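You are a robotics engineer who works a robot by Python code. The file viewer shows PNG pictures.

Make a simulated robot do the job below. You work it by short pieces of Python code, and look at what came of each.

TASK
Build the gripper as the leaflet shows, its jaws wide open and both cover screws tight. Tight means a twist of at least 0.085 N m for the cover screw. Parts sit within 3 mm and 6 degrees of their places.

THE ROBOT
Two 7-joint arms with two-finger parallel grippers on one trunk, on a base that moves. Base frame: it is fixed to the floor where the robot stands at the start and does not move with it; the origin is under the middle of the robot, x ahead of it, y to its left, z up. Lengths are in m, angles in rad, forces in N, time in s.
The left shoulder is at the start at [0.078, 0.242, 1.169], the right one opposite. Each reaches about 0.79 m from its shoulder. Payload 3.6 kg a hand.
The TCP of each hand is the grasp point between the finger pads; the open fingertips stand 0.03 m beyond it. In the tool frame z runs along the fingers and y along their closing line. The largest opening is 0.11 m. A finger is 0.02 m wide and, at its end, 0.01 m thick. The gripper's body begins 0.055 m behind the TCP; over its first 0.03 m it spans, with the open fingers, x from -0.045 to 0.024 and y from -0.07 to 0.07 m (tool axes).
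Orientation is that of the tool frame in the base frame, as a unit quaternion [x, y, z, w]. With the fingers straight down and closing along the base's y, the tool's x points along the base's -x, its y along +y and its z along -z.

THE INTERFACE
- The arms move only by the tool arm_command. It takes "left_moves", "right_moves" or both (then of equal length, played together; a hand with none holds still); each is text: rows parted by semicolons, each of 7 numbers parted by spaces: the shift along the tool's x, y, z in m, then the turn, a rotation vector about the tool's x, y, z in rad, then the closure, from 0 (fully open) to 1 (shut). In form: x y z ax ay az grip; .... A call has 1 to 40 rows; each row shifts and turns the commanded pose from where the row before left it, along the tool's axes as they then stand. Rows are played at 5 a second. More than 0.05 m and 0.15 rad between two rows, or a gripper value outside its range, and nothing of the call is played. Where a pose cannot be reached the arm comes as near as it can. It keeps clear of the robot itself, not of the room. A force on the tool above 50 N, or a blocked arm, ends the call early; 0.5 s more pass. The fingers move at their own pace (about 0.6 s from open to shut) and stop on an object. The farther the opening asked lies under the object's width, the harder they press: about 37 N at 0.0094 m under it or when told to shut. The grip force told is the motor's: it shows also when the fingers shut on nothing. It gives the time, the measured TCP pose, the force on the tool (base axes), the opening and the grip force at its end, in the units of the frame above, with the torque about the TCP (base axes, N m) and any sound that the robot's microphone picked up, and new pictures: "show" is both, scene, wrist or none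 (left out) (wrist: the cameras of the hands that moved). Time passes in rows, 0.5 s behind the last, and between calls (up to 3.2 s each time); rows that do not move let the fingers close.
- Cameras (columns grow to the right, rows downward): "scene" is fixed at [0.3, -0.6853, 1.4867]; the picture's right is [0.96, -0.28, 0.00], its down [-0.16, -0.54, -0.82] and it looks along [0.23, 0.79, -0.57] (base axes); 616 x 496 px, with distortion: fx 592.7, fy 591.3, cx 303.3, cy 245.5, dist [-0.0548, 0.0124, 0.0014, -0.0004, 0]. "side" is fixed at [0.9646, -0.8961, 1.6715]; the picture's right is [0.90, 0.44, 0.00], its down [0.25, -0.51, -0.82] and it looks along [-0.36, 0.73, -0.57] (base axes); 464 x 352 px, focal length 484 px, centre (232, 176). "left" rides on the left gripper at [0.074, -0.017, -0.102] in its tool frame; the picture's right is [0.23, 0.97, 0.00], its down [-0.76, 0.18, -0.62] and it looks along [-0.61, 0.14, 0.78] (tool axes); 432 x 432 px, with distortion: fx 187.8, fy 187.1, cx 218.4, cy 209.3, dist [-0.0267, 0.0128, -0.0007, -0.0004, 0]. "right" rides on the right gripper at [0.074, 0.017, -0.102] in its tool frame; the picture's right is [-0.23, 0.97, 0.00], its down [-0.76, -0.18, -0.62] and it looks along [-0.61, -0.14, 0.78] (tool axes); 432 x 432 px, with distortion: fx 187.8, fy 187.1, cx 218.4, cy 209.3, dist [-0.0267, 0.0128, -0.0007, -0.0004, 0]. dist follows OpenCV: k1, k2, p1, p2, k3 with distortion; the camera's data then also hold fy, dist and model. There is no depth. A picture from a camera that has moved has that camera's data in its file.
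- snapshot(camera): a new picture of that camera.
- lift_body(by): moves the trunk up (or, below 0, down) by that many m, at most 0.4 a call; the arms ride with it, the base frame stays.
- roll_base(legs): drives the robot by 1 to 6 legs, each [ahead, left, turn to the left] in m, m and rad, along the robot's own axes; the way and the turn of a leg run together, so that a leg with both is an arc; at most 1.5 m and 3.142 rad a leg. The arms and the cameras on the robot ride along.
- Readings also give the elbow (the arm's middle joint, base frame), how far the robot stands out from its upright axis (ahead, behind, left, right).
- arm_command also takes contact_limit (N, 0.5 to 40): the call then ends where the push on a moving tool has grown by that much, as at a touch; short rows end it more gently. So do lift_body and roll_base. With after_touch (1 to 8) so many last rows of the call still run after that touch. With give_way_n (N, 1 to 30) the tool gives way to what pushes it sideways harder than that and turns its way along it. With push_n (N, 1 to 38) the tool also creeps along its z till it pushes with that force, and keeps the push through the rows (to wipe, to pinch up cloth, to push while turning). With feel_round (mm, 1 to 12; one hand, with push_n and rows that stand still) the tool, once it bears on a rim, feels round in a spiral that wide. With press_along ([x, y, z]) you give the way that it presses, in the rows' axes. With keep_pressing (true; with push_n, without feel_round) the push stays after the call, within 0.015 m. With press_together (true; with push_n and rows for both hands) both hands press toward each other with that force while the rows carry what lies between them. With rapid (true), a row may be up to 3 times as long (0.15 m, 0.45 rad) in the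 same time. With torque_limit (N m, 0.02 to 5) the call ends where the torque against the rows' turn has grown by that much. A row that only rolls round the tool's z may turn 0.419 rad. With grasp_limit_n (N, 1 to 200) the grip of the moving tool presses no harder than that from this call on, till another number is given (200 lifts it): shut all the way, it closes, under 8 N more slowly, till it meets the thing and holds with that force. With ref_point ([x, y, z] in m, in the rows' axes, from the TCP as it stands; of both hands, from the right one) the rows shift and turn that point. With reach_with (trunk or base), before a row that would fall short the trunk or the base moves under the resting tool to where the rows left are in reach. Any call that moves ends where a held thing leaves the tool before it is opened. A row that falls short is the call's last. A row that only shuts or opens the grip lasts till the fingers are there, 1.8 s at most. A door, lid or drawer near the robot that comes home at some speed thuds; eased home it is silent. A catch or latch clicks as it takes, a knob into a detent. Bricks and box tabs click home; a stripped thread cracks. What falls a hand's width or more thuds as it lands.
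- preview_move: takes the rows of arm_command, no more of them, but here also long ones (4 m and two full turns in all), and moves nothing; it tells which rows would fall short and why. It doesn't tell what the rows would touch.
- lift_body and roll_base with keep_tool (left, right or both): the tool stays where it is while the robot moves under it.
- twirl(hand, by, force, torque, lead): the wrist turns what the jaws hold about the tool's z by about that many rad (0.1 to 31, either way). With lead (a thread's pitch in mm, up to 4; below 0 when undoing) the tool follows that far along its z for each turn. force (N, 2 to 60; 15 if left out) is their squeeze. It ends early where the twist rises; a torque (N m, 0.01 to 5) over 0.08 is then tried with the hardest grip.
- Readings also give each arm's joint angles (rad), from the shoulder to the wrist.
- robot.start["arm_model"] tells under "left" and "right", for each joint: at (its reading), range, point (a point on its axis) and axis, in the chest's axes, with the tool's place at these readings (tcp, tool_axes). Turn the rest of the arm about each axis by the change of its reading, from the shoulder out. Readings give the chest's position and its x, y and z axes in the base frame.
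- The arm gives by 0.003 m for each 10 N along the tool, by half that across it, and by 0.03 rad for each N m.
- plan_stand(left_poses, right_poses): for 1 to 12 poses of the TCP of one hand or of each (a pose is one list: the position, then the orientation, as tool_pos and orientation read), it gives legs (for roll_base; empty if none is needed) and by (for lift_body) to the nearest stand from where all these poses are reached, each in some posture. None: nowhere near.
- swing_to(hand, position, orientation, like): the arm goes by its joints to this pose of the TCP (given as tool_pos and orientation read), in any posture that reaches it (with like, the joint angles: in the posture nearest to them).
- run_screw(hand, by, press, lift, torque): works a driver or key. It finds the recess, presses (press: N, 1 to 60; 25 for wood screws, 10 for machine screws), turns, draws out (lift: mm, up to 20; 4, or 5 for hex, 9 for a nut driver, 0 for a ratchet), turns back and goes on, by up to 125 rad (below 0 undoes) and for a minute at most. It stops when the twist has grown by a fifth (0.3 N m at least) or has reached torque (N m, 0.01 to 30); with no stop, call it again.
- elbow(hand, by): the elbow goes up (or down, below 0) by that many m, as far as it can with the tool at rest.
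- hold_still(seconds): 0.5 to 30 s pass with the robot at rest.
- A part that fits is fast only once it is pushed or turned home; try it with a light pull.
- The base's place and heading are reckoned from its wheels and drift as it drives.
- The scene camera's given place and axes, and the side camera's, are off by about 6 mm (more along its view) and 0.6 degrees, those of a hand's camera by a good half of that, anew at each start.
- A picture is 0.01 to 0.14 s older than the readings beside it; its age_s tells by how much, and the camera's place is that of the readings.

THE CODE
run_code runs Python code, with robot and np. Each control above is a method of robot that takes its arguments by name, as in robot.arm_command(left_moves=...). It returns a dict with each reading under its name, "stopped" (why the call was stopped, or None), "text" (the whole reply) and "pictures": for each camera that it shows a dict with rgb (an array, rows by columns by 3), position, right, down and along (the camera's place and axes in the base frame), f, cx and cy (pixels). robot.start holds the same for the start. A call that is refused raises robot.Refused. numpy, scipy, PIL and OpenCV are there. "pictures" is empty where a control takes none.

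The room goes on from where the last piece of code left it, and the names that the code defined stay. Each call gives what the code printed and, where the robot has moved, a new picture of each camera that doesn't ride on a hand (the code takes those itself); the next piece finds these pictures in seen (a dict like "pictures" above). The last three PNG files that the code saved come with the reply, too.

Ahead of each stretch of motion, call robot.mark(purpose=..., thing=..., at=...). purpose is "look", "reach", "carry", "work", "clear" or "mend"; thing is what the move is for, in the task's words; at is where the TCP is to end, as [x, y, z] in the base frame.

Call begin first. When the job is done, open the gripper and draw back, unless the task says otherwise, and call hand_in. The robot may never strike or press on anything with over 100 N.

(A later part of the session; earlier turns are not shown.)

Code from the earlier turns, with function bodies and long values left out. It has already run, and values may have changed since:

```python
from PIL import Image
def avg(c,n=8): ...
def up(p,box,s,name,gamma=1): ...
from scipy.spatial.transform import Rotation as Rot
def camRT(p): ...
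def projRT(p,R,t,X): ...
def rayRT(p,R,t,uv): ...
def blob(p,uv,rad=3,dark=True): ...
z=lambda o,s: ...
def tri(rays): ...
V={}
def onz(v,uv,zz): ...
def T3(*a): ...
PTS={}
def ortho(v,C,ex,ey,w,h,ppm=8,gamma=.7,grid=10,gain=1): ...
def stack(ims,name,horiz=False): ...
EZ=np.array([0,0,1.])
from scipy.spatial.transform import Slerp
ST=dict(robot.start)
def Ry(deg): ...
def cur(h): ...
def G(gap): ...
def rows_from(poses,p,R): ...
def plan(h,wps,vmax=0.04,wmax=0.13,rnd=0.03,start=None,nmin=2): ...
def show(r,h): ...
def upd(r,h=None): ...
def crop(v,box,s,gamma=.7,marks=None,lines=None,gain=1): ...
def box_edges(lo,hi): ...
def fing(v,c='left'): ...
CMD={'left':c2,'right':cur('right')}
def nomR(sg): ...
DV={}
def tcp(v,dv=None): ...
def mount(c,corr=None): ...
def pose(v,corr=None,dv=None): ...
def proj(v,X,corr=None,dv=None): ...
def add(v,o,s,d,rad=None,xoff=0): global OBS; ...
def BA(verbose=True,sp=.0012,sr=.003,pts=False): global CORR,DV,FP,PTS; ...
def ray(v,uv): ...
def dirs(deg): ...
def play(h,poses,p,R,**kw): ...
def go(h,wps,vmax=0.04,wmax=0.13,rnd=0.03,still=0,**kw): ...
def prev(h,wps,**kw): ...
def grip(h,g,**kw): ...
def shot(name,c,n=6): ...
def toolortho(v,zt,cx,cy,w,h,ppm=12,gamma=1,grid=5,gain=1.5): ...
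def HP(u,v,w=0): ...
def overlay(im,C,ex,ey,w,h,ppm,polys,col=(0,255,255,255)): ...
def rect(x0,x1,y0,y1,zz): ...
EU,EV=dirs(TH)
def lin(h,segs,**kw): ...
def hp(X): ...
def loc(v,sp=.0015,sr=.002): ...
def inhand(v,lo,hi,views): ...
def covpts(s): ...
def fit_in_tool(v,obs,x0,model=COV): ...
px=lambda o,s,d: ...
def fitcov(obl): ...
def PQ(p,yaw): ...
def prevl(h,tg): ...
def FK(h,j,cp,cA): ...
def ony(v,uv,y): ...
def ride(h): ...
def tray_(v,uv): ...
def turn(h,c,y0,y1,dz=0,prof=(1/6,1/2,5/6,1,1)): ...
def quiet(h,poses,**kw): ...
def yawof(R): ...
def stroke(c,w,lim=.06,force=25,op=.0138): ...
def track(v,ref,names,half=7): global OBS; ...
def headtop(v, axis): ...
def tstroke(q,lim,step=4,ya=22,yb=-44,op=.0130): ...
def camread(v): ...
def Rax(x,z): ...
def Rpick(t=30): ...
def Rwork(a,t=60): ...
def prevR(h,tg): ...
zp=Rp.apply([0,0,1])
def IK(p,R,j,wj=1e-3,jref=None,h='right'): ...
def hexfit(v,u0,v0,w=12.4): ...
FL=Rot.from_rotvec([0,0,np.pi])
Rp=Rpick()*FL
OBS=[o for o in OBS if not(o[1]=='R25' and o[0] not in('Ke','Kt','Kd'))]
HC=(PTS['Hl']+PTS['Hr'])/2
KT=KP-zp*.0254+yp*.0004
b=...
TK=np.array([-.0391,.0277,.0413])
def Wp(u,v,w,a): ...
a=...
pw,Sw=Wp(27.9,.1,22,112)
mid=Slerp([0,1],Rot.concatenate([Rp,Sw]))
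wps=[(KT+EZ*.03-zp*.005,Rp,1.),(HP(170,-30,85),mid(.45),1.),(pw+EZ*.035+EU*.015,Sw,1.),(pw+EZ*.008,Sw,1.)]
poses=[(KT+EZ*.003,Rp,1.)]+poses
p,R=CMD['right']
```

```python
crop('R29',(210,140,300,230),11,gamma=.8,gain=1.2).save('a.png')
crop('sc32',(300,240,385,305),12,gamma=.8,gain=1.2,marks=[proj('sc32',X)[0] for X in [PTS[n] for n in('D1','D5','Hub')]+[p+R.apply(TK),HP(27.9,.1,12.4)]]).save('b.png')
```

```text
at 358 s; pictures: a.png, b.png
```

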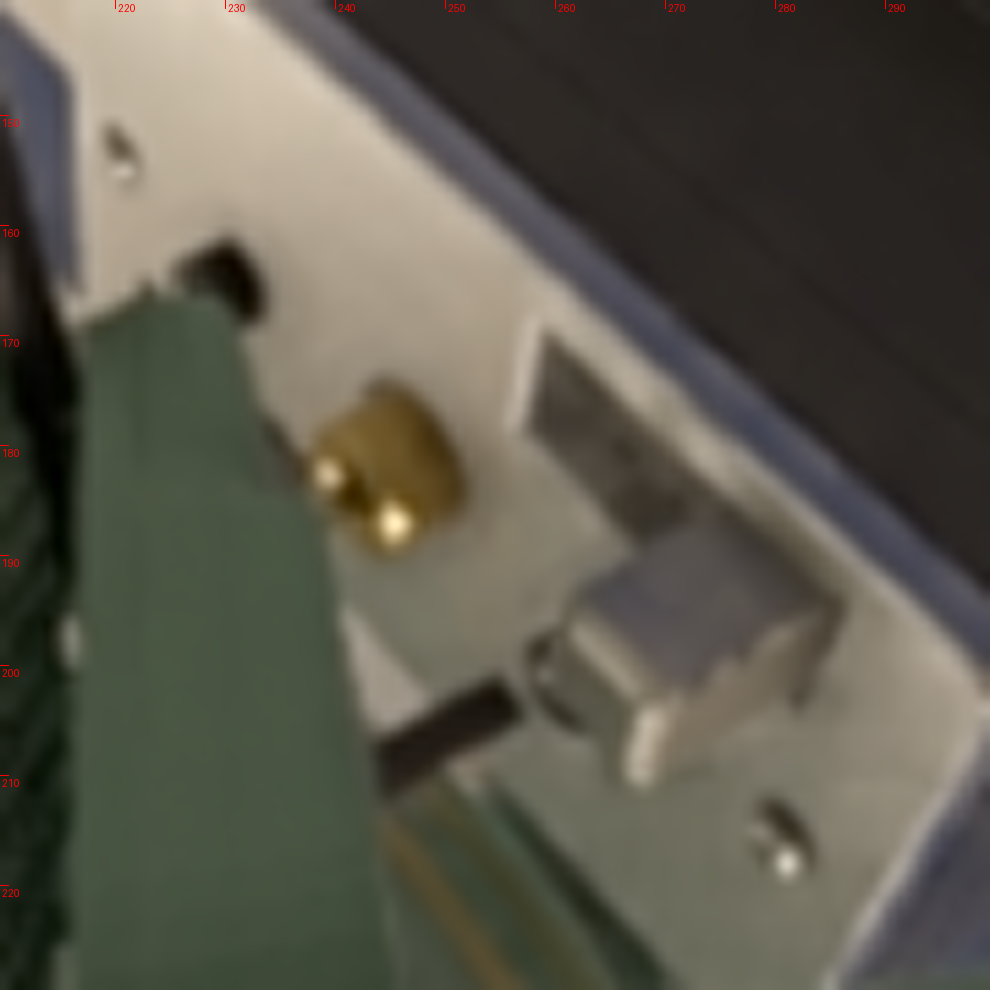

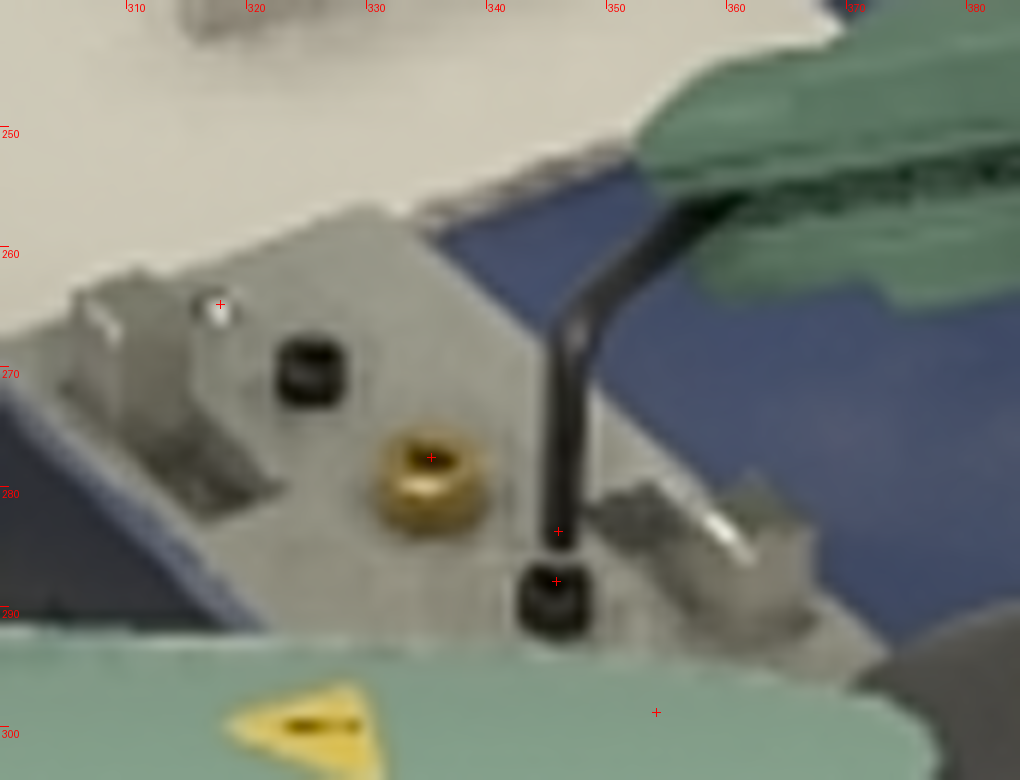

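```python
add('R29',(120,80),4,{'Bfl':(511,105),'Bfr':(951,424)},rad=5)
add('R29',(210,140),11,{'D1':(120,155),'D5':(781,842),'Hub':(358,503)})
loc('R29',.002,.004); camread('R29')
p,R=tcp('R29')
print('tip by model',hp(p+R.apply(TK)).round(2))
uvh=np.array([210+510/11-.5,140+697/11-.5]); print(uvh,proj('R29',p+R.apply(TK)))
def colcen(v,x0,x1,y):
    A=V[v]['f32'].mean(2)[y,x0:x1]; bg=np.linspace(A[0],A[-1],len(A)); d=np.clip(bg-A-8,0,None); return (d*np.arange(x0,x1)).sum()/d.sum()
print([(y,round(colcen('sc32',342,351,y),2)) for y in range(272,285)],[(y,round(colcen('sc32',340,352,y),2)) for y in range(287,293)])
print(proj('sc32',np.array([HP(27.9,.1,w) for w in(6.4,12.4,20,40)])))
X,e=T3(('R29',uvh),('sc32',(346.2,284.0))); print(hp(X),e)
# short leg as modelled
print(proj('sc32',np.array([p+R.apply(TK-k*np.array([0,.866,.5])) for k in(0,.01,.02)])))
print('leg dir',hp(HC+R.apply([0,.866,.5])))
```

```text
R29 dv [ 0.28  2.01 -2.72 -2.76  0.27 -4.34] res [[-0.2, 0.0], [-0.0, 0.6], [0.3, 0.0], [0.2, -0.1], [-0.4, -1.0]] tcp(h) [31.7  45.36 62.32]
R29 read [ 0.7  2.3 -1.1] [-5.9 -5.2 -1.2] cam [-0.6  1.3 -1.6] [-5.6 -5.9 -1.8]
tip by model [25.95  0.87 17.71]
[255.8636 202.8636] [[254.693  202.9649]]
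[(272, np.float64(346.61)), (273, np.float64(346.65)), (274, np.float64(346.69)), (275, np.float64(346.68)), (276, np.float64(346.65)), (277, np.float64(346.58)), (278, np.float64(346.49)), (279, np.float64(346.47)), (280, np.float64(346.46)), (281, np.float64(346.28)), (282, np.float64(346.35)), (283, np.float64(346.08)), (284, np.float64(346.03))] [(287, np.float64(345.79)), (288, np.float64(345.89)), (289, np.float64(345.83)), (290, np.float64(345.65)), (291, np.float64(345.74)), (292, np.float64(345.87))]
[[345.7625 291.0557]
 [345.8989 287.9465]
 [346.0729 283.9735]
 [346.5379 273.3305]]
[26.4692  1.748  17.6193] [0.6, 0.6]
[[345.6956 284.326 ]
 [345.9191 279.0481]
 [346.145  273.7021]]
leg dir [   2.5803   -0.9899 -999.9742]
at 358 s; pictures: none, as the robot has not moved
```

```python
def circ(u,v,w,r,n=25): t=np.linspace(0,2*np.pi,n); return np.array([HP(u+r*np.cos(a),v+r*np.sin(a),w) for a in t])
p,R=tcp('R29'); R=Rot.from_rotvec([-.0045,-.003,-.002])*CMD['right'][1]
tip=HP(26.2,1.6,17.9); CMD['right']=(tip-R.apply(TK),R)
SR=(27.9,.1); SL=(-28.0,.3)
r=lin('right',[(Wp(*SR,15.5,112)[0],Sw,2),(Wp(*SR,14,112)[0],Sw,2)],contact_limit=3)
shot('R30','right',20); shot('sc33','scene',20)
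track('R30','R29',['Bfl','Bfr','D1','D5','Hub']); loc('R30',.001,.003)
def keyview(v,sv,S,name='a.png'):
    p,R=tcp(v); tip=p+R.apply(TK); print('tip by model',hp(tip).round(2))
    c=proj(v,tip)[0].round().astype(int); t=hp(tip)
    L=[circ(*S,12.4,4.9),circ(*S,12.4,2.9),circ(*t,2.75),circ(0,0.2,13.8,6.8),np.array([HP(*S,6.4),HP(*S,35)])]
    box=(c[0]-22,c[1]-28,c[0]+22,c[1]+16)
    a=crop(v,box,13,gamma=.7,gain=1.3); b=crop(v,box,13,gamma=.7,gain=1.3,lines=[proj(v,l) for l in L])
    c=proj(sv,HP(*S,14))[0].round().astype(int); box=(c[0]-14,c[1]-20,c[0]+14,c[1]+12)
    d=crop(sv,box,18,gamma=.7,gain=1.3); e=crop(sv,box,18,gamma=.7,gain=1.3,lines=[proj(sv,l) for l in L])
    o=Image.new('RGB',(1150,1150)); o.paste(a,(0,0)); o.paste(b,(575,0)); o.paste(d,(0,574)); o.paste(e,(575,574)); o.save(name)
keyview('R30','sc33',SR)
print([(y,round(colcen('sc33',342,351,y),2)) for y in range(275,286)],[(y,round(colcen('sc33',340,352,y),2)) for y in range(287,293)])
```

```text
right t 358.9 pos [0.6058, -0.0295, 0.9753] yaw -143.17 zax [-0.5201  0.6923 -0.5002] F [-0.3, -0.8, 0.8] T [0.01, -0.03, 0.01] gap 0.0044 gf 36.8 stopped: None
    ["right joints allow a turn about the tool's z of: [4.014, -2.443]"]
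   read-cmd [-0.9 -1.9  1.9]
R30 dv [-1.53 -0.57  0.56 -1.4   1.03 -2.09] res [[-0.2, -0.0], [-0.1, 0.5], [0.3, 0.0], [0.6, 0.0], [-0.4, -1.1]] tcp(h) [33.72 42.93 59.2 ]
tip by model [28.01 -1.58 14.62]
[(275, np.float64(346.16)), (276, np.float64(346.07)), (277, np.float64(346.03)), (278, np.float64(346.0)), (279, np.float64(345.97)), (280, np.float64(346.02)), (281, np.float64(345.95)), (282, np.float64(345.93)), (283, np.float64(345.89)), (284, np.float64(345.77)), (285, np.float64(345.68))] [(287, np.float64(345.84)), (288, np.float64(345.91)), (289, np.float64(345.85)), (290, np.float64(345.69)), (291, np.float64(345.73)), (292, np.float64(345.86))]
at 359 s; pictures: scene, side, a.png
```

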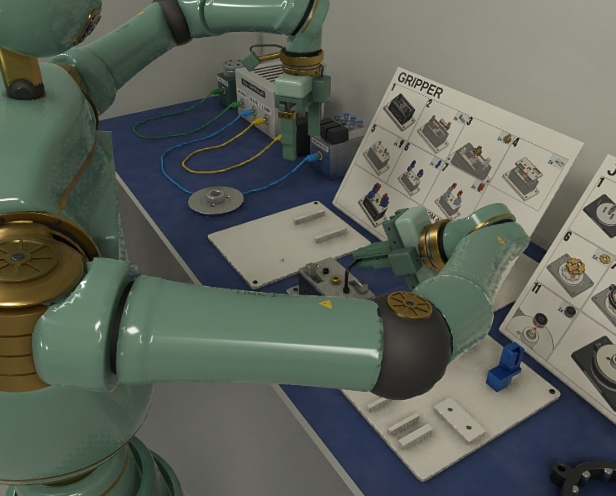

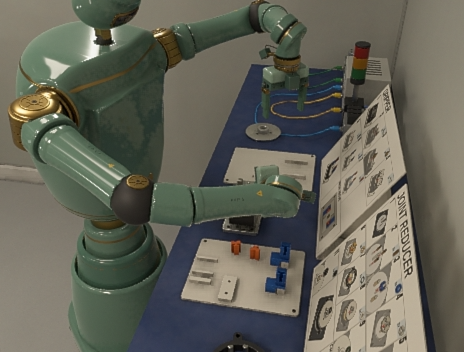

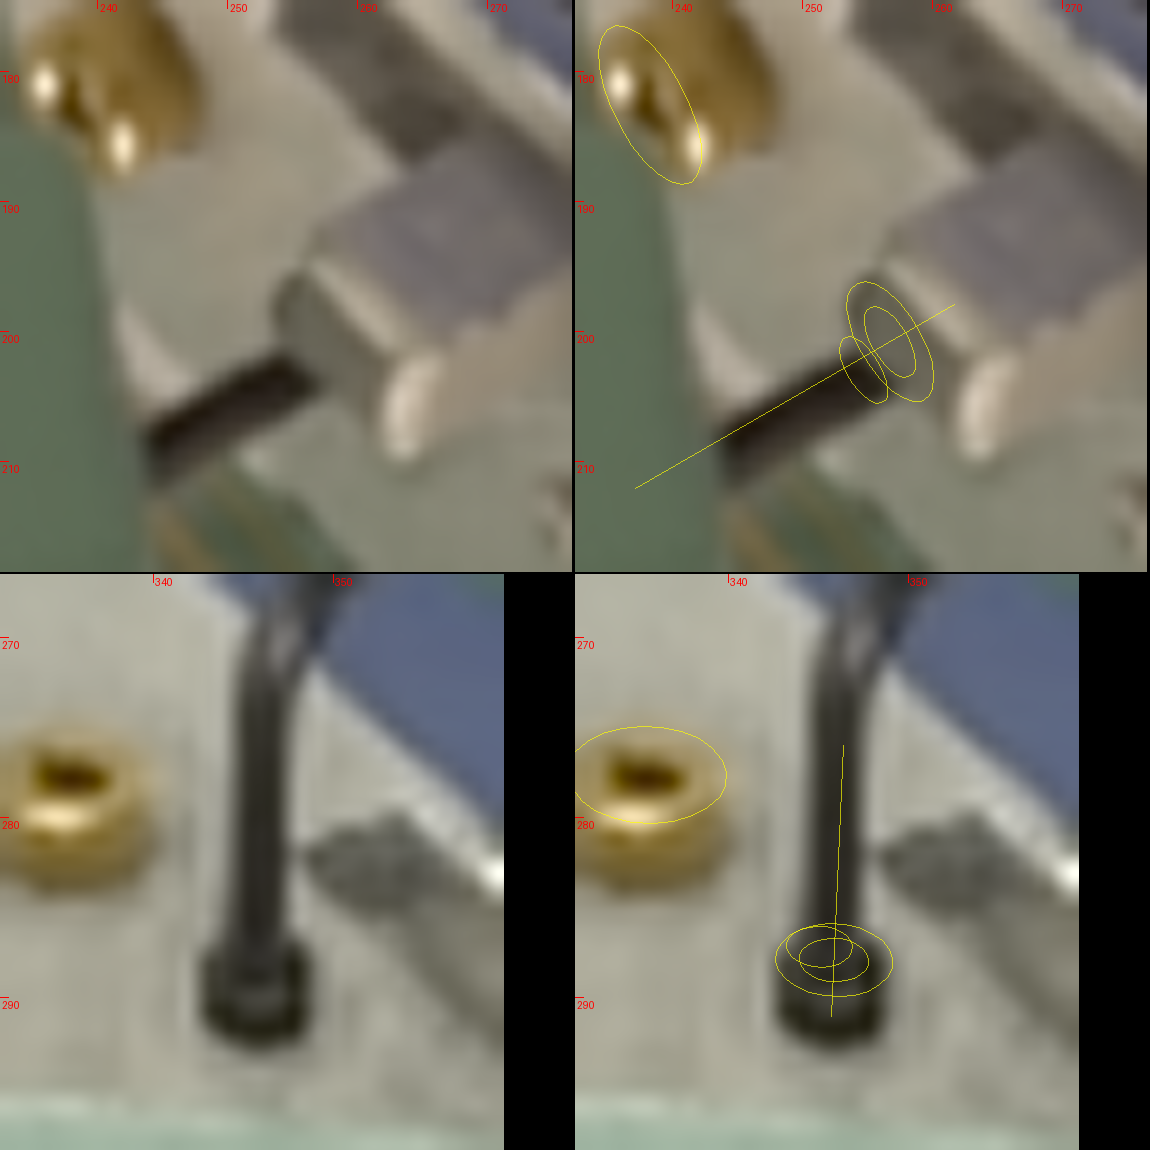

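```python
robot.mark(purpose='work',thing='cover screw',at=Wp(*SR,9,112)[0].tolist())
p,R=CMD['right']; CMD['right']=(p-(-.5*EU+.65*EV)/1000+EZ*.0005,R)
p0k=CMD['right']
r=lin('right',[(Wp(*SR,13.6,112)[0],Sw,2),(Wp(*SR,9.1,112)[0],Sw,9)],contact_limit=2.5)
print(r['text'])
shot('R31','right',20); shot('sc34','scene',20)
track('R31','R29',['Bfl','Bfr','D1','D5','Hub']); loc('R31',.003,.003); keyview('R31','sc34',SR)
print([(y,round(colcen('sc34',342,351,y),2)) for y in range(277,286)])
```

```text
right t 361.2 pos [0.6062, -0.0289, 0.9728] yaw -143.12 zax [-0.5216  0.6916 -0.4997] F [-0.7, 0.8, 0.2] T [0.02, 0.03, -0.08] gap 0.0044 gf 36.4 stopped: stopped in row 9 (right hand): the force on the tool changed by as much as was asked; the commanded pose now lies on the row's line, as far along as the tool got
    ["right joints allow a turn about the tool's z of: [4.014, -2.443]", "stopped in row 9 (right hand): the force on the tool changed by as much as was asked; the commanded pose now lies on the row's line, as far along as the tool got"]
   read-cmd [-0.5 -1.3  4.3]
time_s: 361.2
left_tool_pos: [0.568, 0.2102, 1.0829]
left_orientation: [0.341, 0.94, -0.003, -0.001]
left_contact_force: [0.8, -0.1, -0.3]
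left_torque: [0.03, 0.01, -0.01]
left_finger_gap: 0.0955
left_gripper_force: 0.1
left_joint angles: [2.0, 0.906, -1.583, 1.92, 2.517, -2.098, 1.049]
left_elbow: [0.3962, 0.4374, 1.2308]
right_tool_pos: [0.6062, -0.0289, 0.9728]
right_orientation: [0.822, 0.273, -0.16, -0.474]
right_contact_force: [-0.7, 0.8, 0.2]
right_torque: [0.02, 0.03, -0.08]
right_finger_gap: 0.0044
right_gripper_force: 36.4
right_joint angles: [1.555, 0.323, -1.614, 1.114, -1.094, 1.62, -0.543]
right_elbow: [0.4872, -0.3446, 1.1184]
right joints allow a turn about the tool's z of: [4.014, -2.443]
trunk travel left (down, up): [-0.288, 0.475]
robot x, y, heading: [0.1103, -0.0277, 0.002]
stands out: [0.652, 0.293, 0.534, 0.381]
chest position: [0.1685, -0.0299, 1.1737]
chest axes: [[0.9873, -0.0007, -0.1589], [0.0007, 1.0, -0.0001], [0.1589, 0.0, 0.9873]]
stopped in row 9 (right hand): the force on the tool changed by as much as was asked; the commanded pose now lies on the row's line, as far along as the tool got
R31 dv [-0.06  0.41  2.95 -0.39  0.95 -2.18] res [[-0.1, 0.0], [-0.0, 0.8], [0.0, -0.0], [0.5, -0.1], [-0.2, -1.0]] tcp(h) [33.16 44.61 56.69]
tip by model [27.4   0.11 12.09]
[(277, np.float64(346.88)), (278, np.float64(346.84)), (279, np.float64(346.84)), (280, np.float64(346.85)), (281, np.float64(346.85)), (282, np.float64(346.85)), (283, np.float64(346.69)), (284, np.float64(346.52)), (285, np.float64(346.45))]
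at 361 s; pictures: scene, side, a.png
```

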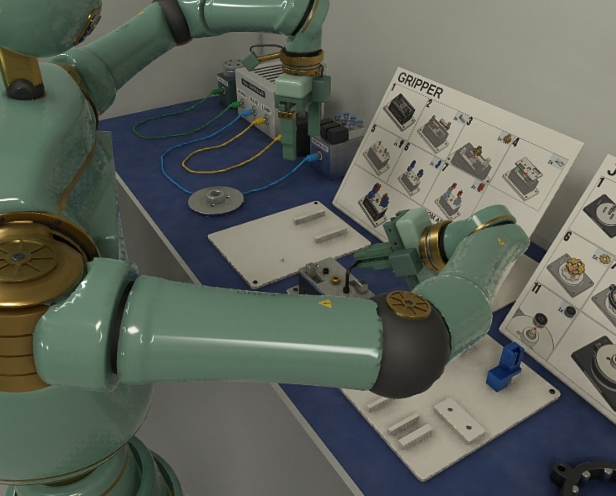

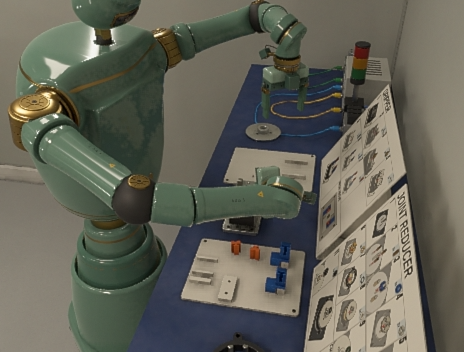

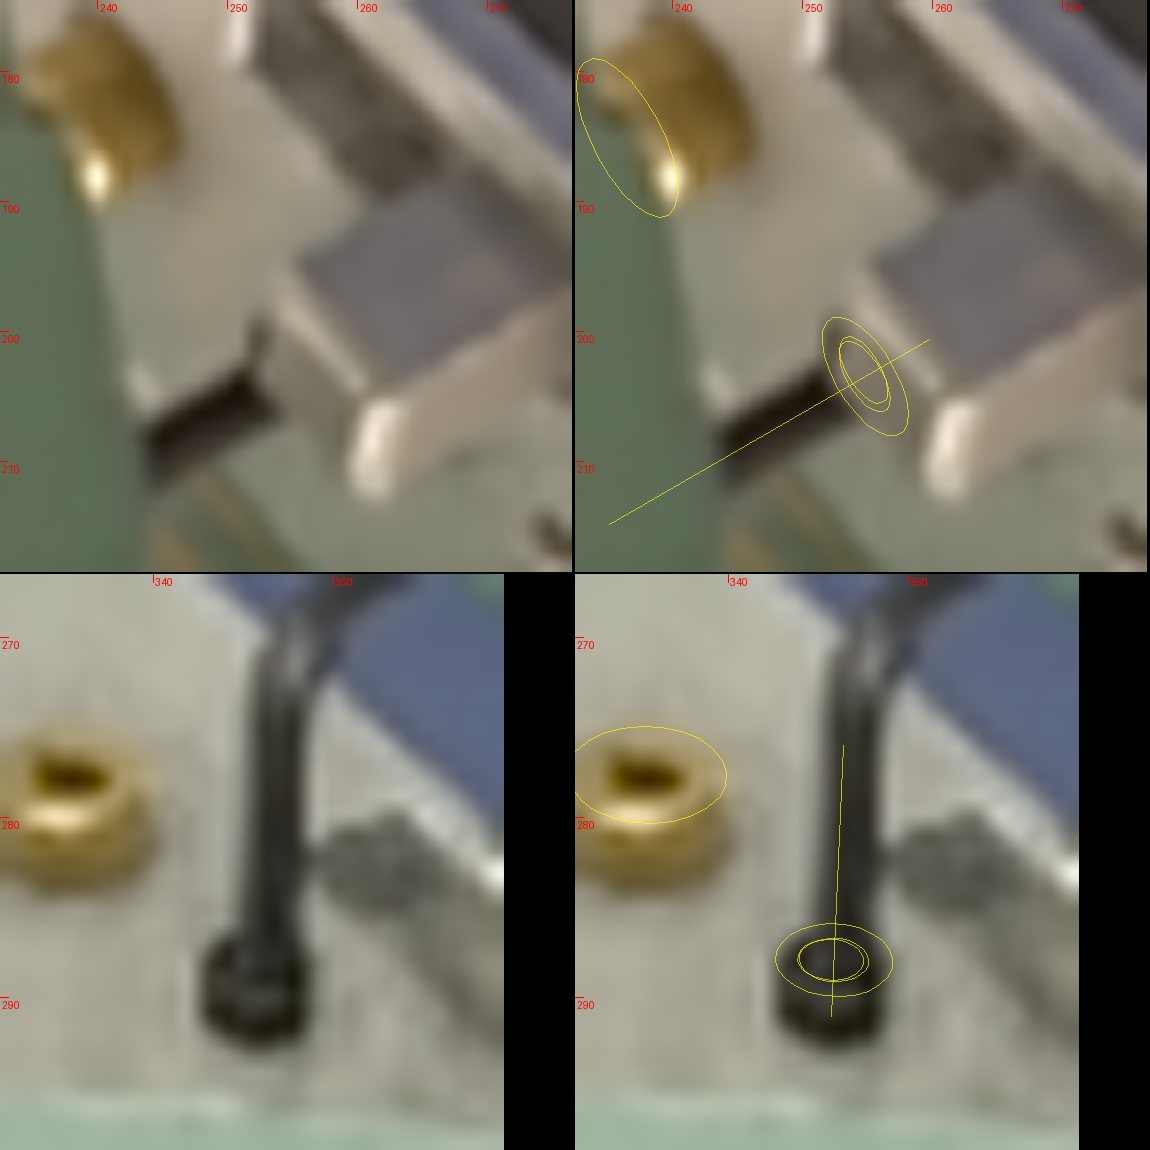

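```python
SD=[0,.866,.5]
CMD['right']=(HP(27.85,1.05,12.2)-Sw.apply(TK),Sw)
KA=112.
def kposes(S,w,angs): return [(*Wp(*S,w,a),1.) for a in angs]
def kstate(S,v=None):
    p,R=cur('right'); F=np.array(ST['right_contact_force']); T=np.array(ST['right_torque']); tip=p+R.apply(TK)
    M=T+np.cross(p-HP(*S,10),F); z=R.apply([0,0,1]); a=np.degrees(np.arctan2(-z@EU,z@EV))
    print('  tip(read)',hp(tip).round(1),'a %.1f'%a,'F uvw',np.array([F@EU,F@EV,F[2]]).round(1),'Mz %.3f'%M[2],'Tz',T[2])
    return a
poses=[(*Wp(27.87,.55,12.2,112),1.),(*Wp(*SR,12.2,112),1.)]+kposes(SR,12.2,[112,112]+list(112-1.2*np.arange(1,11)))
try:
    r=play('right',poses,*CMD['right'],push_n=3,press_along=SD,torque_limit=.07,contact_limit=6)
    kstate(SR)
    shot('R32','right',20); shot('sc35','scene',20)
    track('R32','R29',['Bfl','Bfr','D1','D5']); loc('R32',.003,.02); keyview('R32','sc35',SR)
    print([(y,round(colcen('sc35',342,351,y),2)) for y in range(277,286)])
except robot.Refused as e: print('refused',e)
```

```text
right t 364.3 pos [0.6067, -0.0357, 0.9698] yaw -153.08 zax [-0.3905  0.777  -0.4938] F [1.2, 0.9, 1.9] T [0.06, 0.04, -0.03] gap 0.0044 gf 37.2 stopped: stopped in row 14 (right hand): the force on the tool changed by as much as was asked; the commanded pose now lies on the row's line, as far along as the tool got
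    ["right joints allow a turn about the tool's z of: [3.84, -2.618]", "stopped in row 14 (right hand): the force on the tool changed by as much as was asked; the commanded pose now lies on the row's line, as far along as the tool got"]
   read-cmd [-0.2  1.3 -1.8]
  tip(read) [27.6 -0.  10.3] a 101.7 F uvw [-0.6  1.4  1.9] Mz 0.012 Tz -0.03
R32 dv [  3.34   3.33   3.81 -22.67 -10.67  67.4 ] res [[0.0, -0.1], [0.1, 0.1], [-0.0, 3.3], [-0.2, -0.4]] tcp(h) [40.34 46.5  60.65]
tip by model [29.53  3.53 15.5 ]
[(277, np.float64(346.48)), (278, np.float64(346.44)), (279, np.float64(346.36)), (280, np.float64(346.35)), (281, np.float64(346.12)), (282, np.float64(346.06)), (283, np.float64(346.03)), (284, np.float64(345.99)), (285, np.float64(346.03))]
at 364 s; pictures: scene, side, a.png
```

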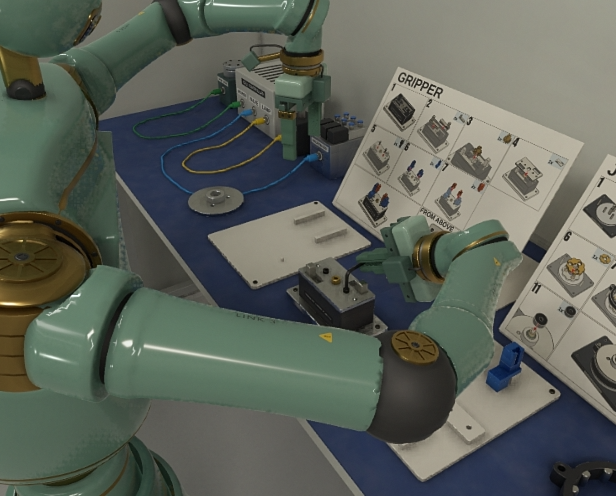

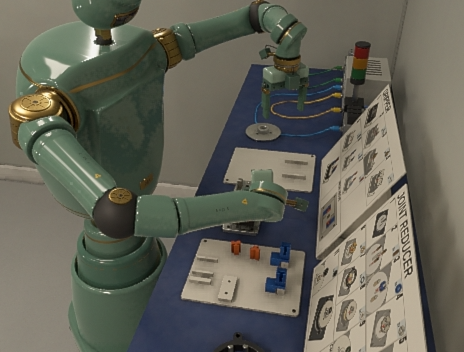

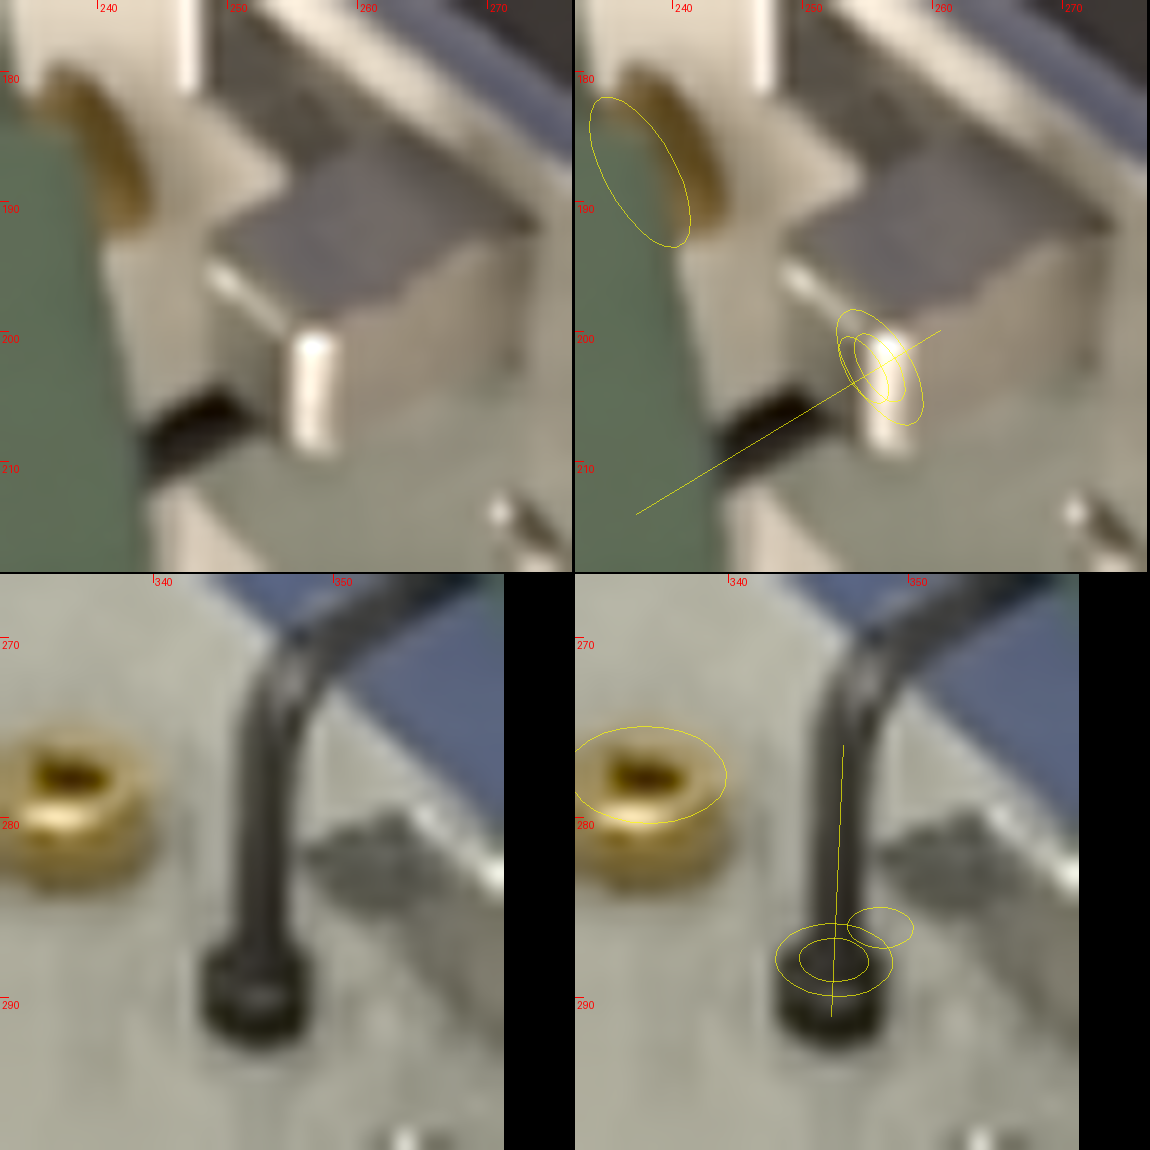

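```python
def keyend(v,ref='R28'):
    """free end and shaft line of the key in the hand picture"""
    A=V[v]['f32'].mean(2); out=[]
    for y in (112,120,135,150):
        x0=int(195.5+(y-109)*.27)-9; a=A[y,x0:x0+19]; 
        lo=a.min(); m=np.argmin(a); L=a[:3].mean(); Rr=a[-3:].mean()
        i=m
        while i>0 and a[i]<(L+lo)/2: i-=1
        xl=i+(a[i]-(L+lo)/2)/(a[i]-a[i+1]+1e-9)
        i=m
        while i<18 and a[i]<(Rr+lo)/2: i+=1
        xr=i-(a[i]-(Rr+lo)/2)/(a[i]-a[i-1]+1e-9)
        out.append(round(x0+(xl+xr)/2,2))
    col=A[100:118,195:197].mean(1); h=(col[:4].mean()+col[-4:].mean())/2; i=np.argmax(col<h); ye=100+i-(h-col[i])/(col[i-1]-col[i])
    print(v,'shaft x',[float(o) for o in out],'end y %.2f'%ye)
for v in('R28','R29','R31','R32'): keyend(v)
OBS=[o for o in OBS if not(o[1]=='R32' and o[0]=='D1')]
V['R32']['cmd']=(Wp(*SR,9.4,101.7)); loc('R32',.002,.005); p,R=tcp('R32'); print(hp(p+R.apply(TK)), hp(HC+R.apply(SD)))
crop('R32',(120,60,400,260),4,gamma=.8,gain=1.2,marks=[proj('R32',PTS[n])[0] for n in('Bnl','Bfl','Bfr','Bnr','D1','D5','Hub')]).save('a.png')
```

```text
R28 shaft x [195.98, 198.04, 202.3, 206.21] end y 108.72
R29 shaft x [196.37, 198.79, 204.02, 206.41] end y 108.95
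R31 shaft x [196.58, 198.83, 204.15, 206.42] end y 108.96
R32 shaft x [196.33, 198.52, 202.78, 208.07] end y 108.80
R32 dv [ 1.94  0.36  3.69 -5.15 -0.42 19.74] res [[0.1, 0.1], [0.1, -0.2], [-1.8, 0.1]] tcp(h) [41.58 44.8  57.73]
[29.1258  1.769  13.0622] [   5.0783   -0.8805 -999.9647]
at 364 s; pictures: a.png
```

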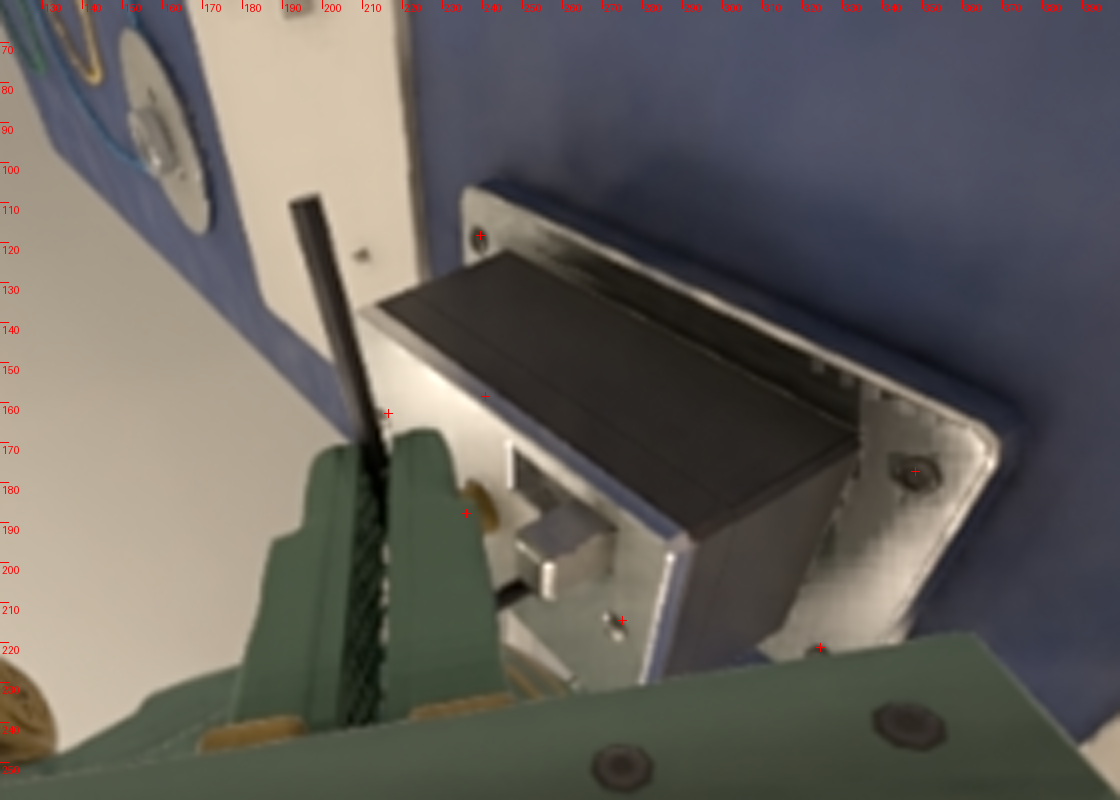

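```python
KA=101.7; KW=9.3
CMD['right']=Wp(*SR,KW,KA)
def kstate(S):
    p,R=cur('right'); F=np.array(ST['right_contact_force']); T=np.array(ST['right_torque']); tip=p+R.apply(TK)
    Fm=np.array(ST['right_mean force']) if 'mean force' in ST['text'] else F
    M=T+np.cross(p-HP(*S,10),Fm); z=R.apply([0,0,1]); a=np.degrees(np.arctan2(-z@EU,z@EV))
    print('  tip(read)',hp(tip).round(1),'a %.1f'%a,'F uvw',np.array([F@EU,F@EV,F[2]]).round(1),'mean',np.array([Fm@EU,Fm@EV,Fm[2]]).round(2),'Mz %.3f'%M[2],'Tz',T[2],'Mxy',M[:2].round(2))
    return a,M[2]
def kturn(S,deg,step=.8,tl=.12,cl=6,still=3):
    global KA
    n=int(np.ceil(deg/step)); ang=list(KA-deg*np.arange(1,n+1)/n)
    r=play('right',kposes(S,KW,ang+[ang[-1]]*still),*CMD['right'],torque_limit=tl,contact_limit=cl)
    a,M=kstate(S); KA=ang[-1] if not r['stopped'] else a; CMD['right']=Wp(*S,KW,KA); return r
r=kturn(SR,6)
shot('R33','right',8); keyend('R33')
```

```text
right t 366.7 pos [0.6041, -0.0412, 0.9704] yaw -158.69 zax [-0.3139  0.8112 -0.4934] F [0.6, 2.2, 2.6] T [0.07, 0.07, -0.05] gap 0.0044 gf 36.7 stopped: None
    ["right joints allow a turn about the tool's z of: [3.84, -2.793]"]
   read-cmd [-2.5 -0.9  1.7]
  tip(read) [28.2 -2.5 11. ] a 96.2 F uvw [-2.   1.1  2.6] mean [-1.08  0.9   1.58] Mz 0.008 Tz -0.05 Mxy [-0.    0.03]
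R33 shaft x [196.39, 198.63, 202.67, 206.98] end y 109.04
at 367 s; pictures: scene, side
```

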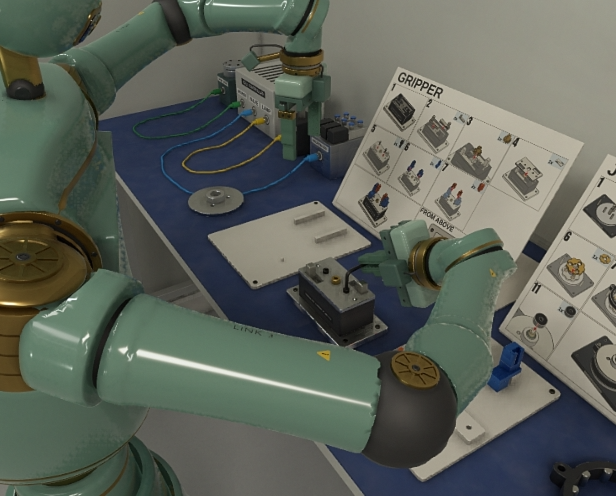

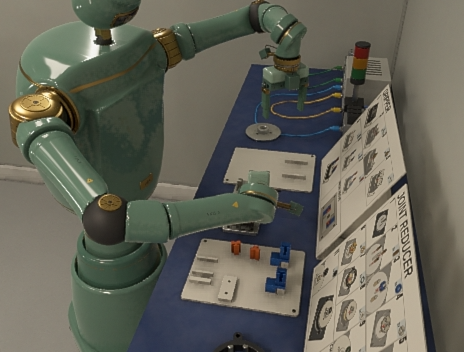

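```python
r=kturn(SR,14,step=1.0)
print(ST['right_elbow'],ST['right_joint angles'])
shot('R34','right',8); keyend('R34')
```

```text
right t 370.8 pos [0.6028, -0.0509, 0.9705] yaw -173.05 zax [-0.1002  0.8654 -0.491 ] F [0.9, 1.6, -1.5] T [0.01, -0.1, -0.05] gap 0.0044 gf 37.2 stopped: None
    ["right joints allow a turn about the tool's z of: [3.84, -3.142]"]
   read-cmd [-0.8 -0.   1.8]
  tip(read) [27.5 -0.3 11. ] a 81.6 F uvw [-1.3  1.3 -1.5] mean [-1.66  0.9  -1.26] Mz 0.032 Tz -0.05 Mxy [-0.05 -0.03]
[0.4424, -0.4414, 1.103] [1.466, 0.658, -1.543, 1.646, -1.089, 0.885, 0.166]
R34 shaft x [196.59, 198.48, 202.74, 206.91] end y 109.42
at 371 s; pictures: scene, side
```

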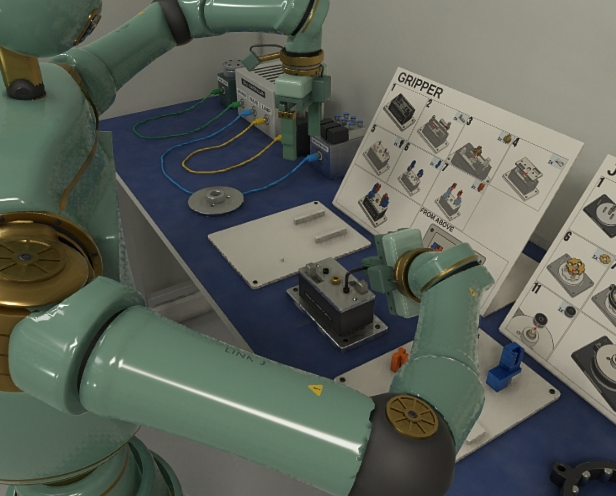

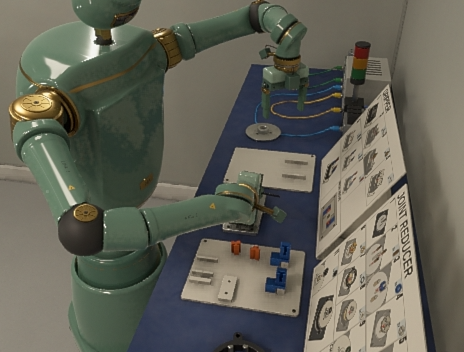

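```python
r=kturn(SR,15,step=1.0,tl=.1)
print(ST['right_elbow'],ST['right_joint angles'])
shot('R35','right',12); keyend('R35'); shot('sc36','scene',10)
stack([crop('R35',(180,90,330,250),4,gamma=.8,gain=1.2),crop('sc36',(320,255,374,308),12,gamma=.8,gain=1.2)],'a.png',True)
```

```text
right t 375.4 pos [0.5982, -0.061, 0.9691] yaw 172.26 zax [ 0.1219  0.8637 -0.489 ] F [-1.0, 1.4, -2.5] T [-0.01, -0.03, 0.03] gap 0.0044 gf 36.7 stopped: None
    ["right joints allow a turn about the tool's z of: [4.014, -3.665]"]
   read-cmd [ 0.4 -0.   0.4]
  tip(read) [27.9  0.7  9.7] a 67.0 F uvw [-1.6 -0.6 -2.5] mean [-0.61  0.14 -1.69] Mz 0.052 Tz 0.03 Mxy [0.01 0.03]
[0.428, -0.4662, 1.1179] [1.529, 0.764, -1.665, 1.868, -1.248, 0.508, 0.667]
R35 shaft x [196.09, 198.51, 202.8, 207.08] end y 108.68
at 375 s; pictures: scene, side, a.png
```

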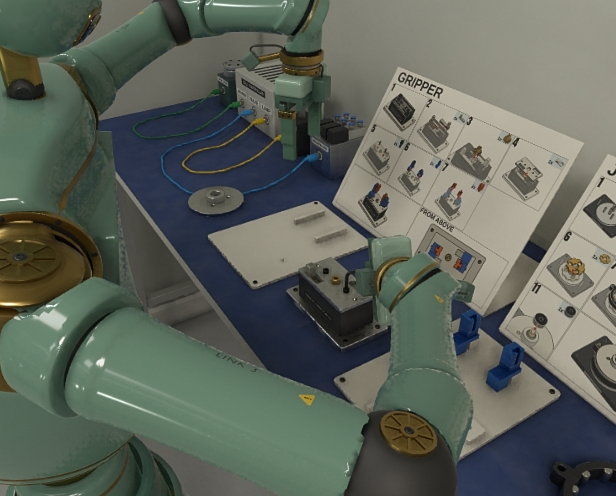

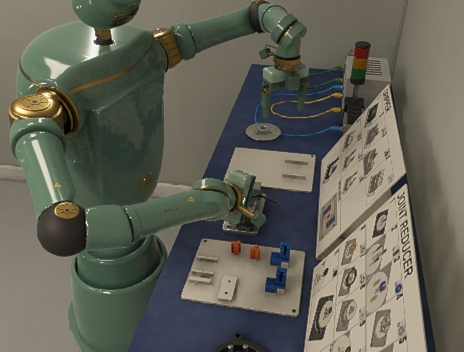

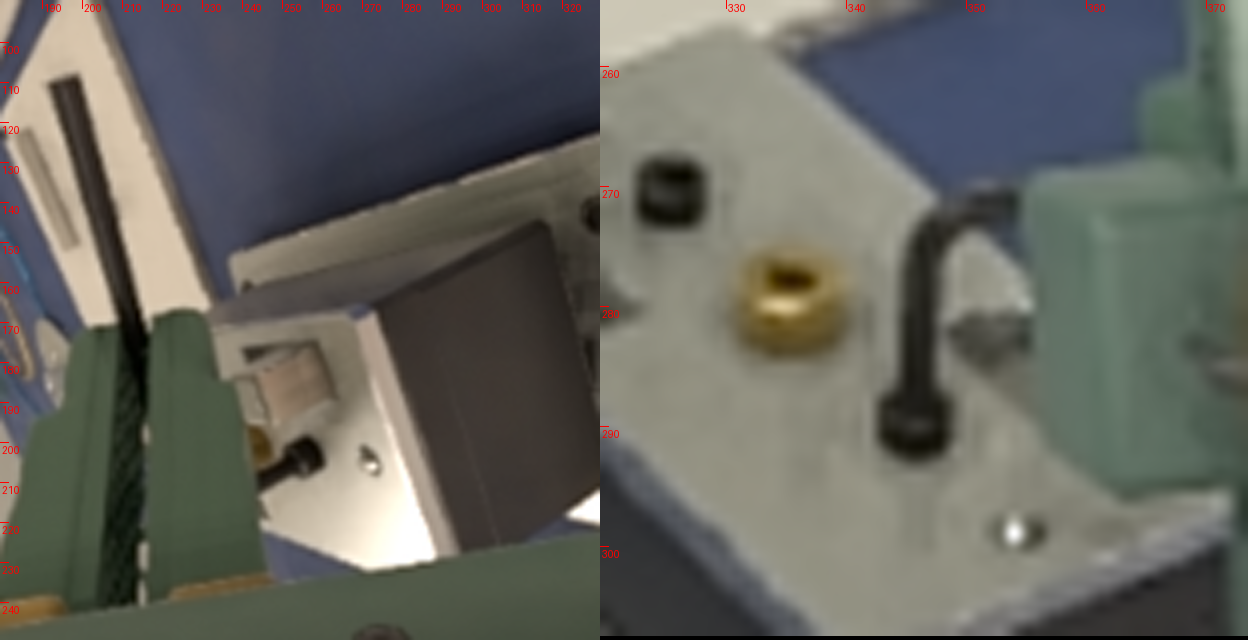

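```python
prevR('right',[Wp(*SR,KW,a) for a in(55,45,35,25,15,5)])
CMD['right']=Wp(*SR,KW+.3,KA)
r=kturn(SR,28,step=1.2,tl=.1)
print(ST['right_elbow'],ST['right_joint angles'])
shot('R36','right',12); keyend('R36')
```

```text
every row is in reach
right t 377.5 pos [0.5954, -0.064, 0.9698] yaw 165.34 zax [ 0.2249  0.8443 -0.4864] F [1.0, 0.4, -0.9] T [-0.06, -0.06, -0.01] gap 0.0044 gf 37.0 stopped: stopped in row 7 (right hand): the force on the tool changed by as much as was asked; the commanded pose now lies on the row's line, as far along as the tool got
    ["right joints allow a turn about the tool's z of: [4.538, -4.014]", "stopped in row 7 (right hand): the force on the tool changed by as much as was asked; the commanded pose now lies on the row's line, as far along as the tool got"]
   read-cmd [14.6 10.5  1.1]
  tip(read) [27.   1.8 10.5] a 60.1 F uvw [-0.1  1.1 -0.9] mean [-0.13  1.07 -0.9 ] Mz 0.034 Tz -0.01 Mxy [-0.05  0.01]
[0.4289, -0.4723, 1.1477] [1.656, 0.785, -1.843, 1.962, -1.45, 0.288, 1.079]
R36 shaft x [194.82, 200.68, 202.71, 207.19] end y 109.82
at 377 s; pictures: scene, side
```

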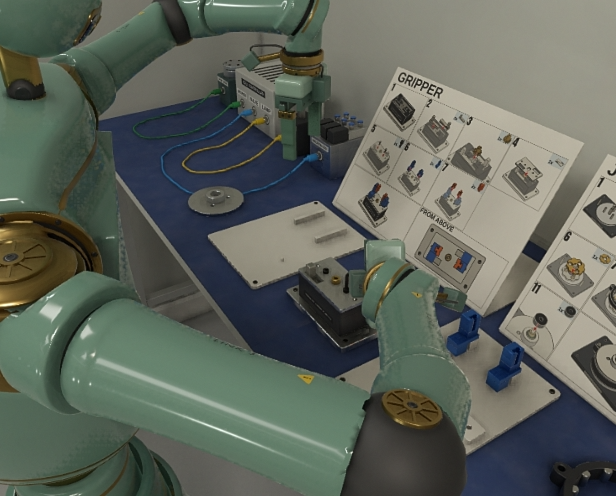

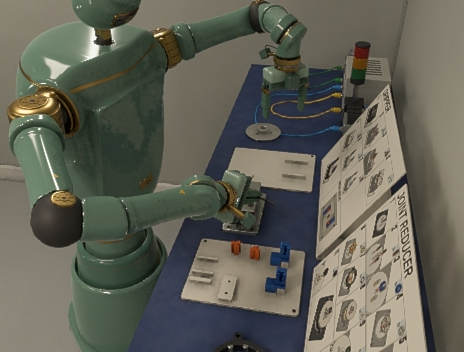

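```python
r=kturn(SR,25,step=.8,tl=.11,cl=9)
print(ST['right_elbow'],ST['right_joint angles'])
shot('R37','right',12)
stack([crop('R35',(180,90,330,250),4,gamma=.8,gain=1.2),crop('R37',(180,90,330,250),4,gamma=.8,gain=1.2)],'a.png',True)
```

```text
right t 380.1 pos [0.5934, -0.066, 0.9698] yaw 161.15 zax [ 0.2838  0.822  -0.4937] F [-0.1, 1.0, -1.5] T [0.01, -0.06, -0.01] gap 0.0044 gf 36.6 stopped: stopped in row 7 (right hand): the torque grew by the amount asked; the commanded pose is now the measured one
    ["right joints allow a turn about the tool's z of: [2.618, -5.76]", 'stopped in row 7 (right hand): the torque grew by the amount asked; the commanded pose is now the measured one']
   read-cmd [15.2  9.5  1.1]
  tip(read) [27.1  2.  10.4] a 56.0 F uvw [-1.   0.2 -1.5] mean [-0.99  0.16 -1.5 ] Mz 0.018 Tz -0.01 Mxy [ 0.01 -0.02]
[0.427, -0.4726, 1.1563] [1.709, 0.785, -1.911, 2.018, -1.913, 0.237, 1.621]
at 380 s; pictures: scene, side, a.png
```

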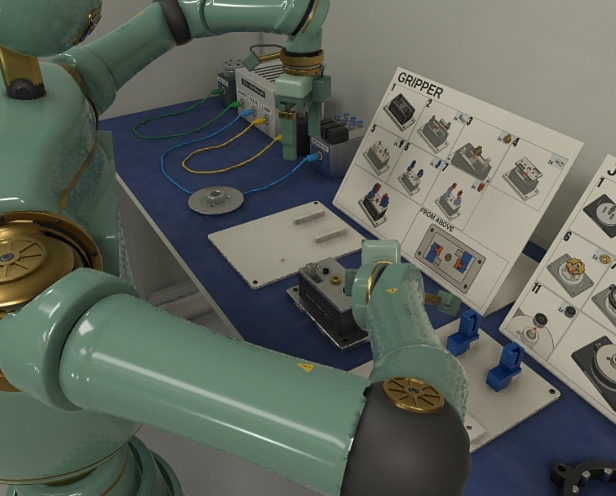

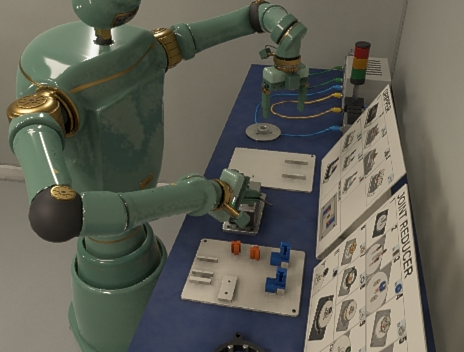

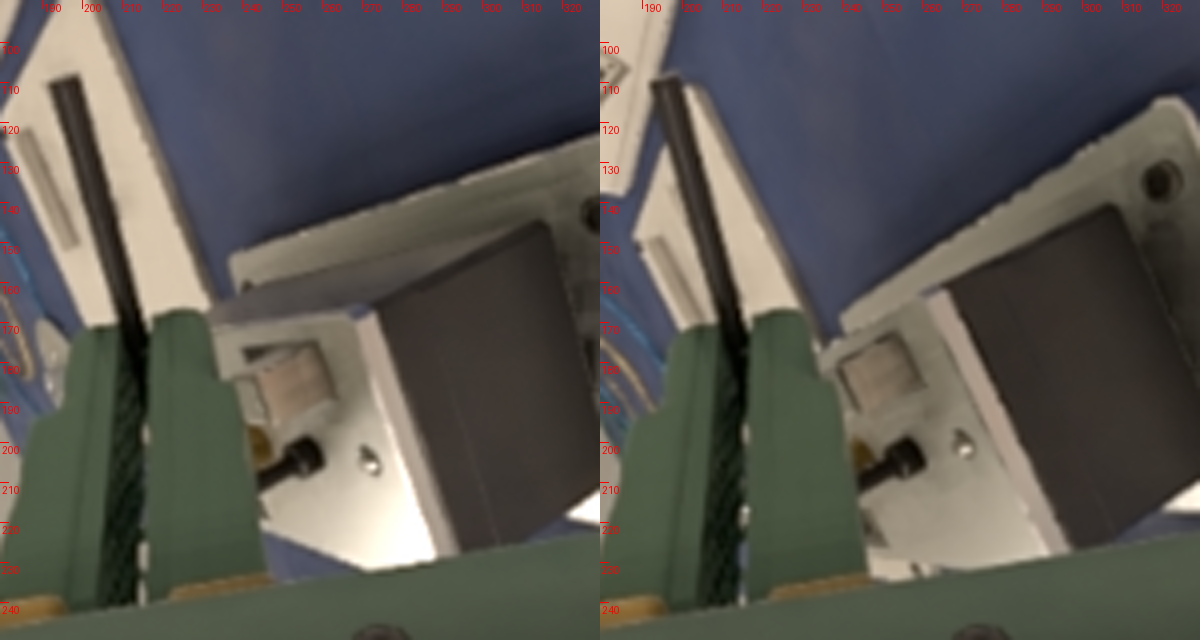

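```python
def ksample(S,n=6):
    o=[]
    for i in range(n):
        r=robot.hold_still(seconds=.5); upd(r); p,R=cur('right')
        F=np.array(r['right_mean force'] if 'right_mean force' in r else r['right_contact_force']); T=np.array(r['right_torque']); o.append(np.r_[T[2],(T+np.cross(p-HP(*S,10),F))[2],F@EU,F@EV,F[2]])
    o=np.array(o); print('Tz',o[:,0],'\nMz',o[:,1].round(3),'mean %.3f'%o[:,1].mean(),'F',o[:,2:].mean(0).round(2))
r=kturn(SR,2,step=.4,tl=.25,cl=9,still=2)
ksample(SR,6)
```

```text
right t 382.0 pos [0.592, -0.0671, 0.9704] yaw 159.63 zax [ 0.3059  0.8134 -0.4947] F [-0.7, 1.2, -1.5] T [0.02, -0.05, 0.13] gap 0.0044 gf 37.2 stopped: None
    ["right joints allow a turn about the tool's z of: [2.618, -5.76]"]
   read-cmd [1.1 1.  1.7]
  tip(read) [27.4  1.4 10.9] a 54.4 F uvw [-1.3 -0.4 -1.5] mean [-1.54 -0.33 -1.9 ] Mz 0.148 Tz 0.13 Mxy [ 0.02 -0.03]
Tz [0.13 0.13 0.11 0.15 0.06 0.18] 
Mz [0.156 0.115 0.134 0.142 0.058 0.182] mean 0.131 F [-1.41 -0.59 -1.65]
at 385 s; pictures: scene, side
```

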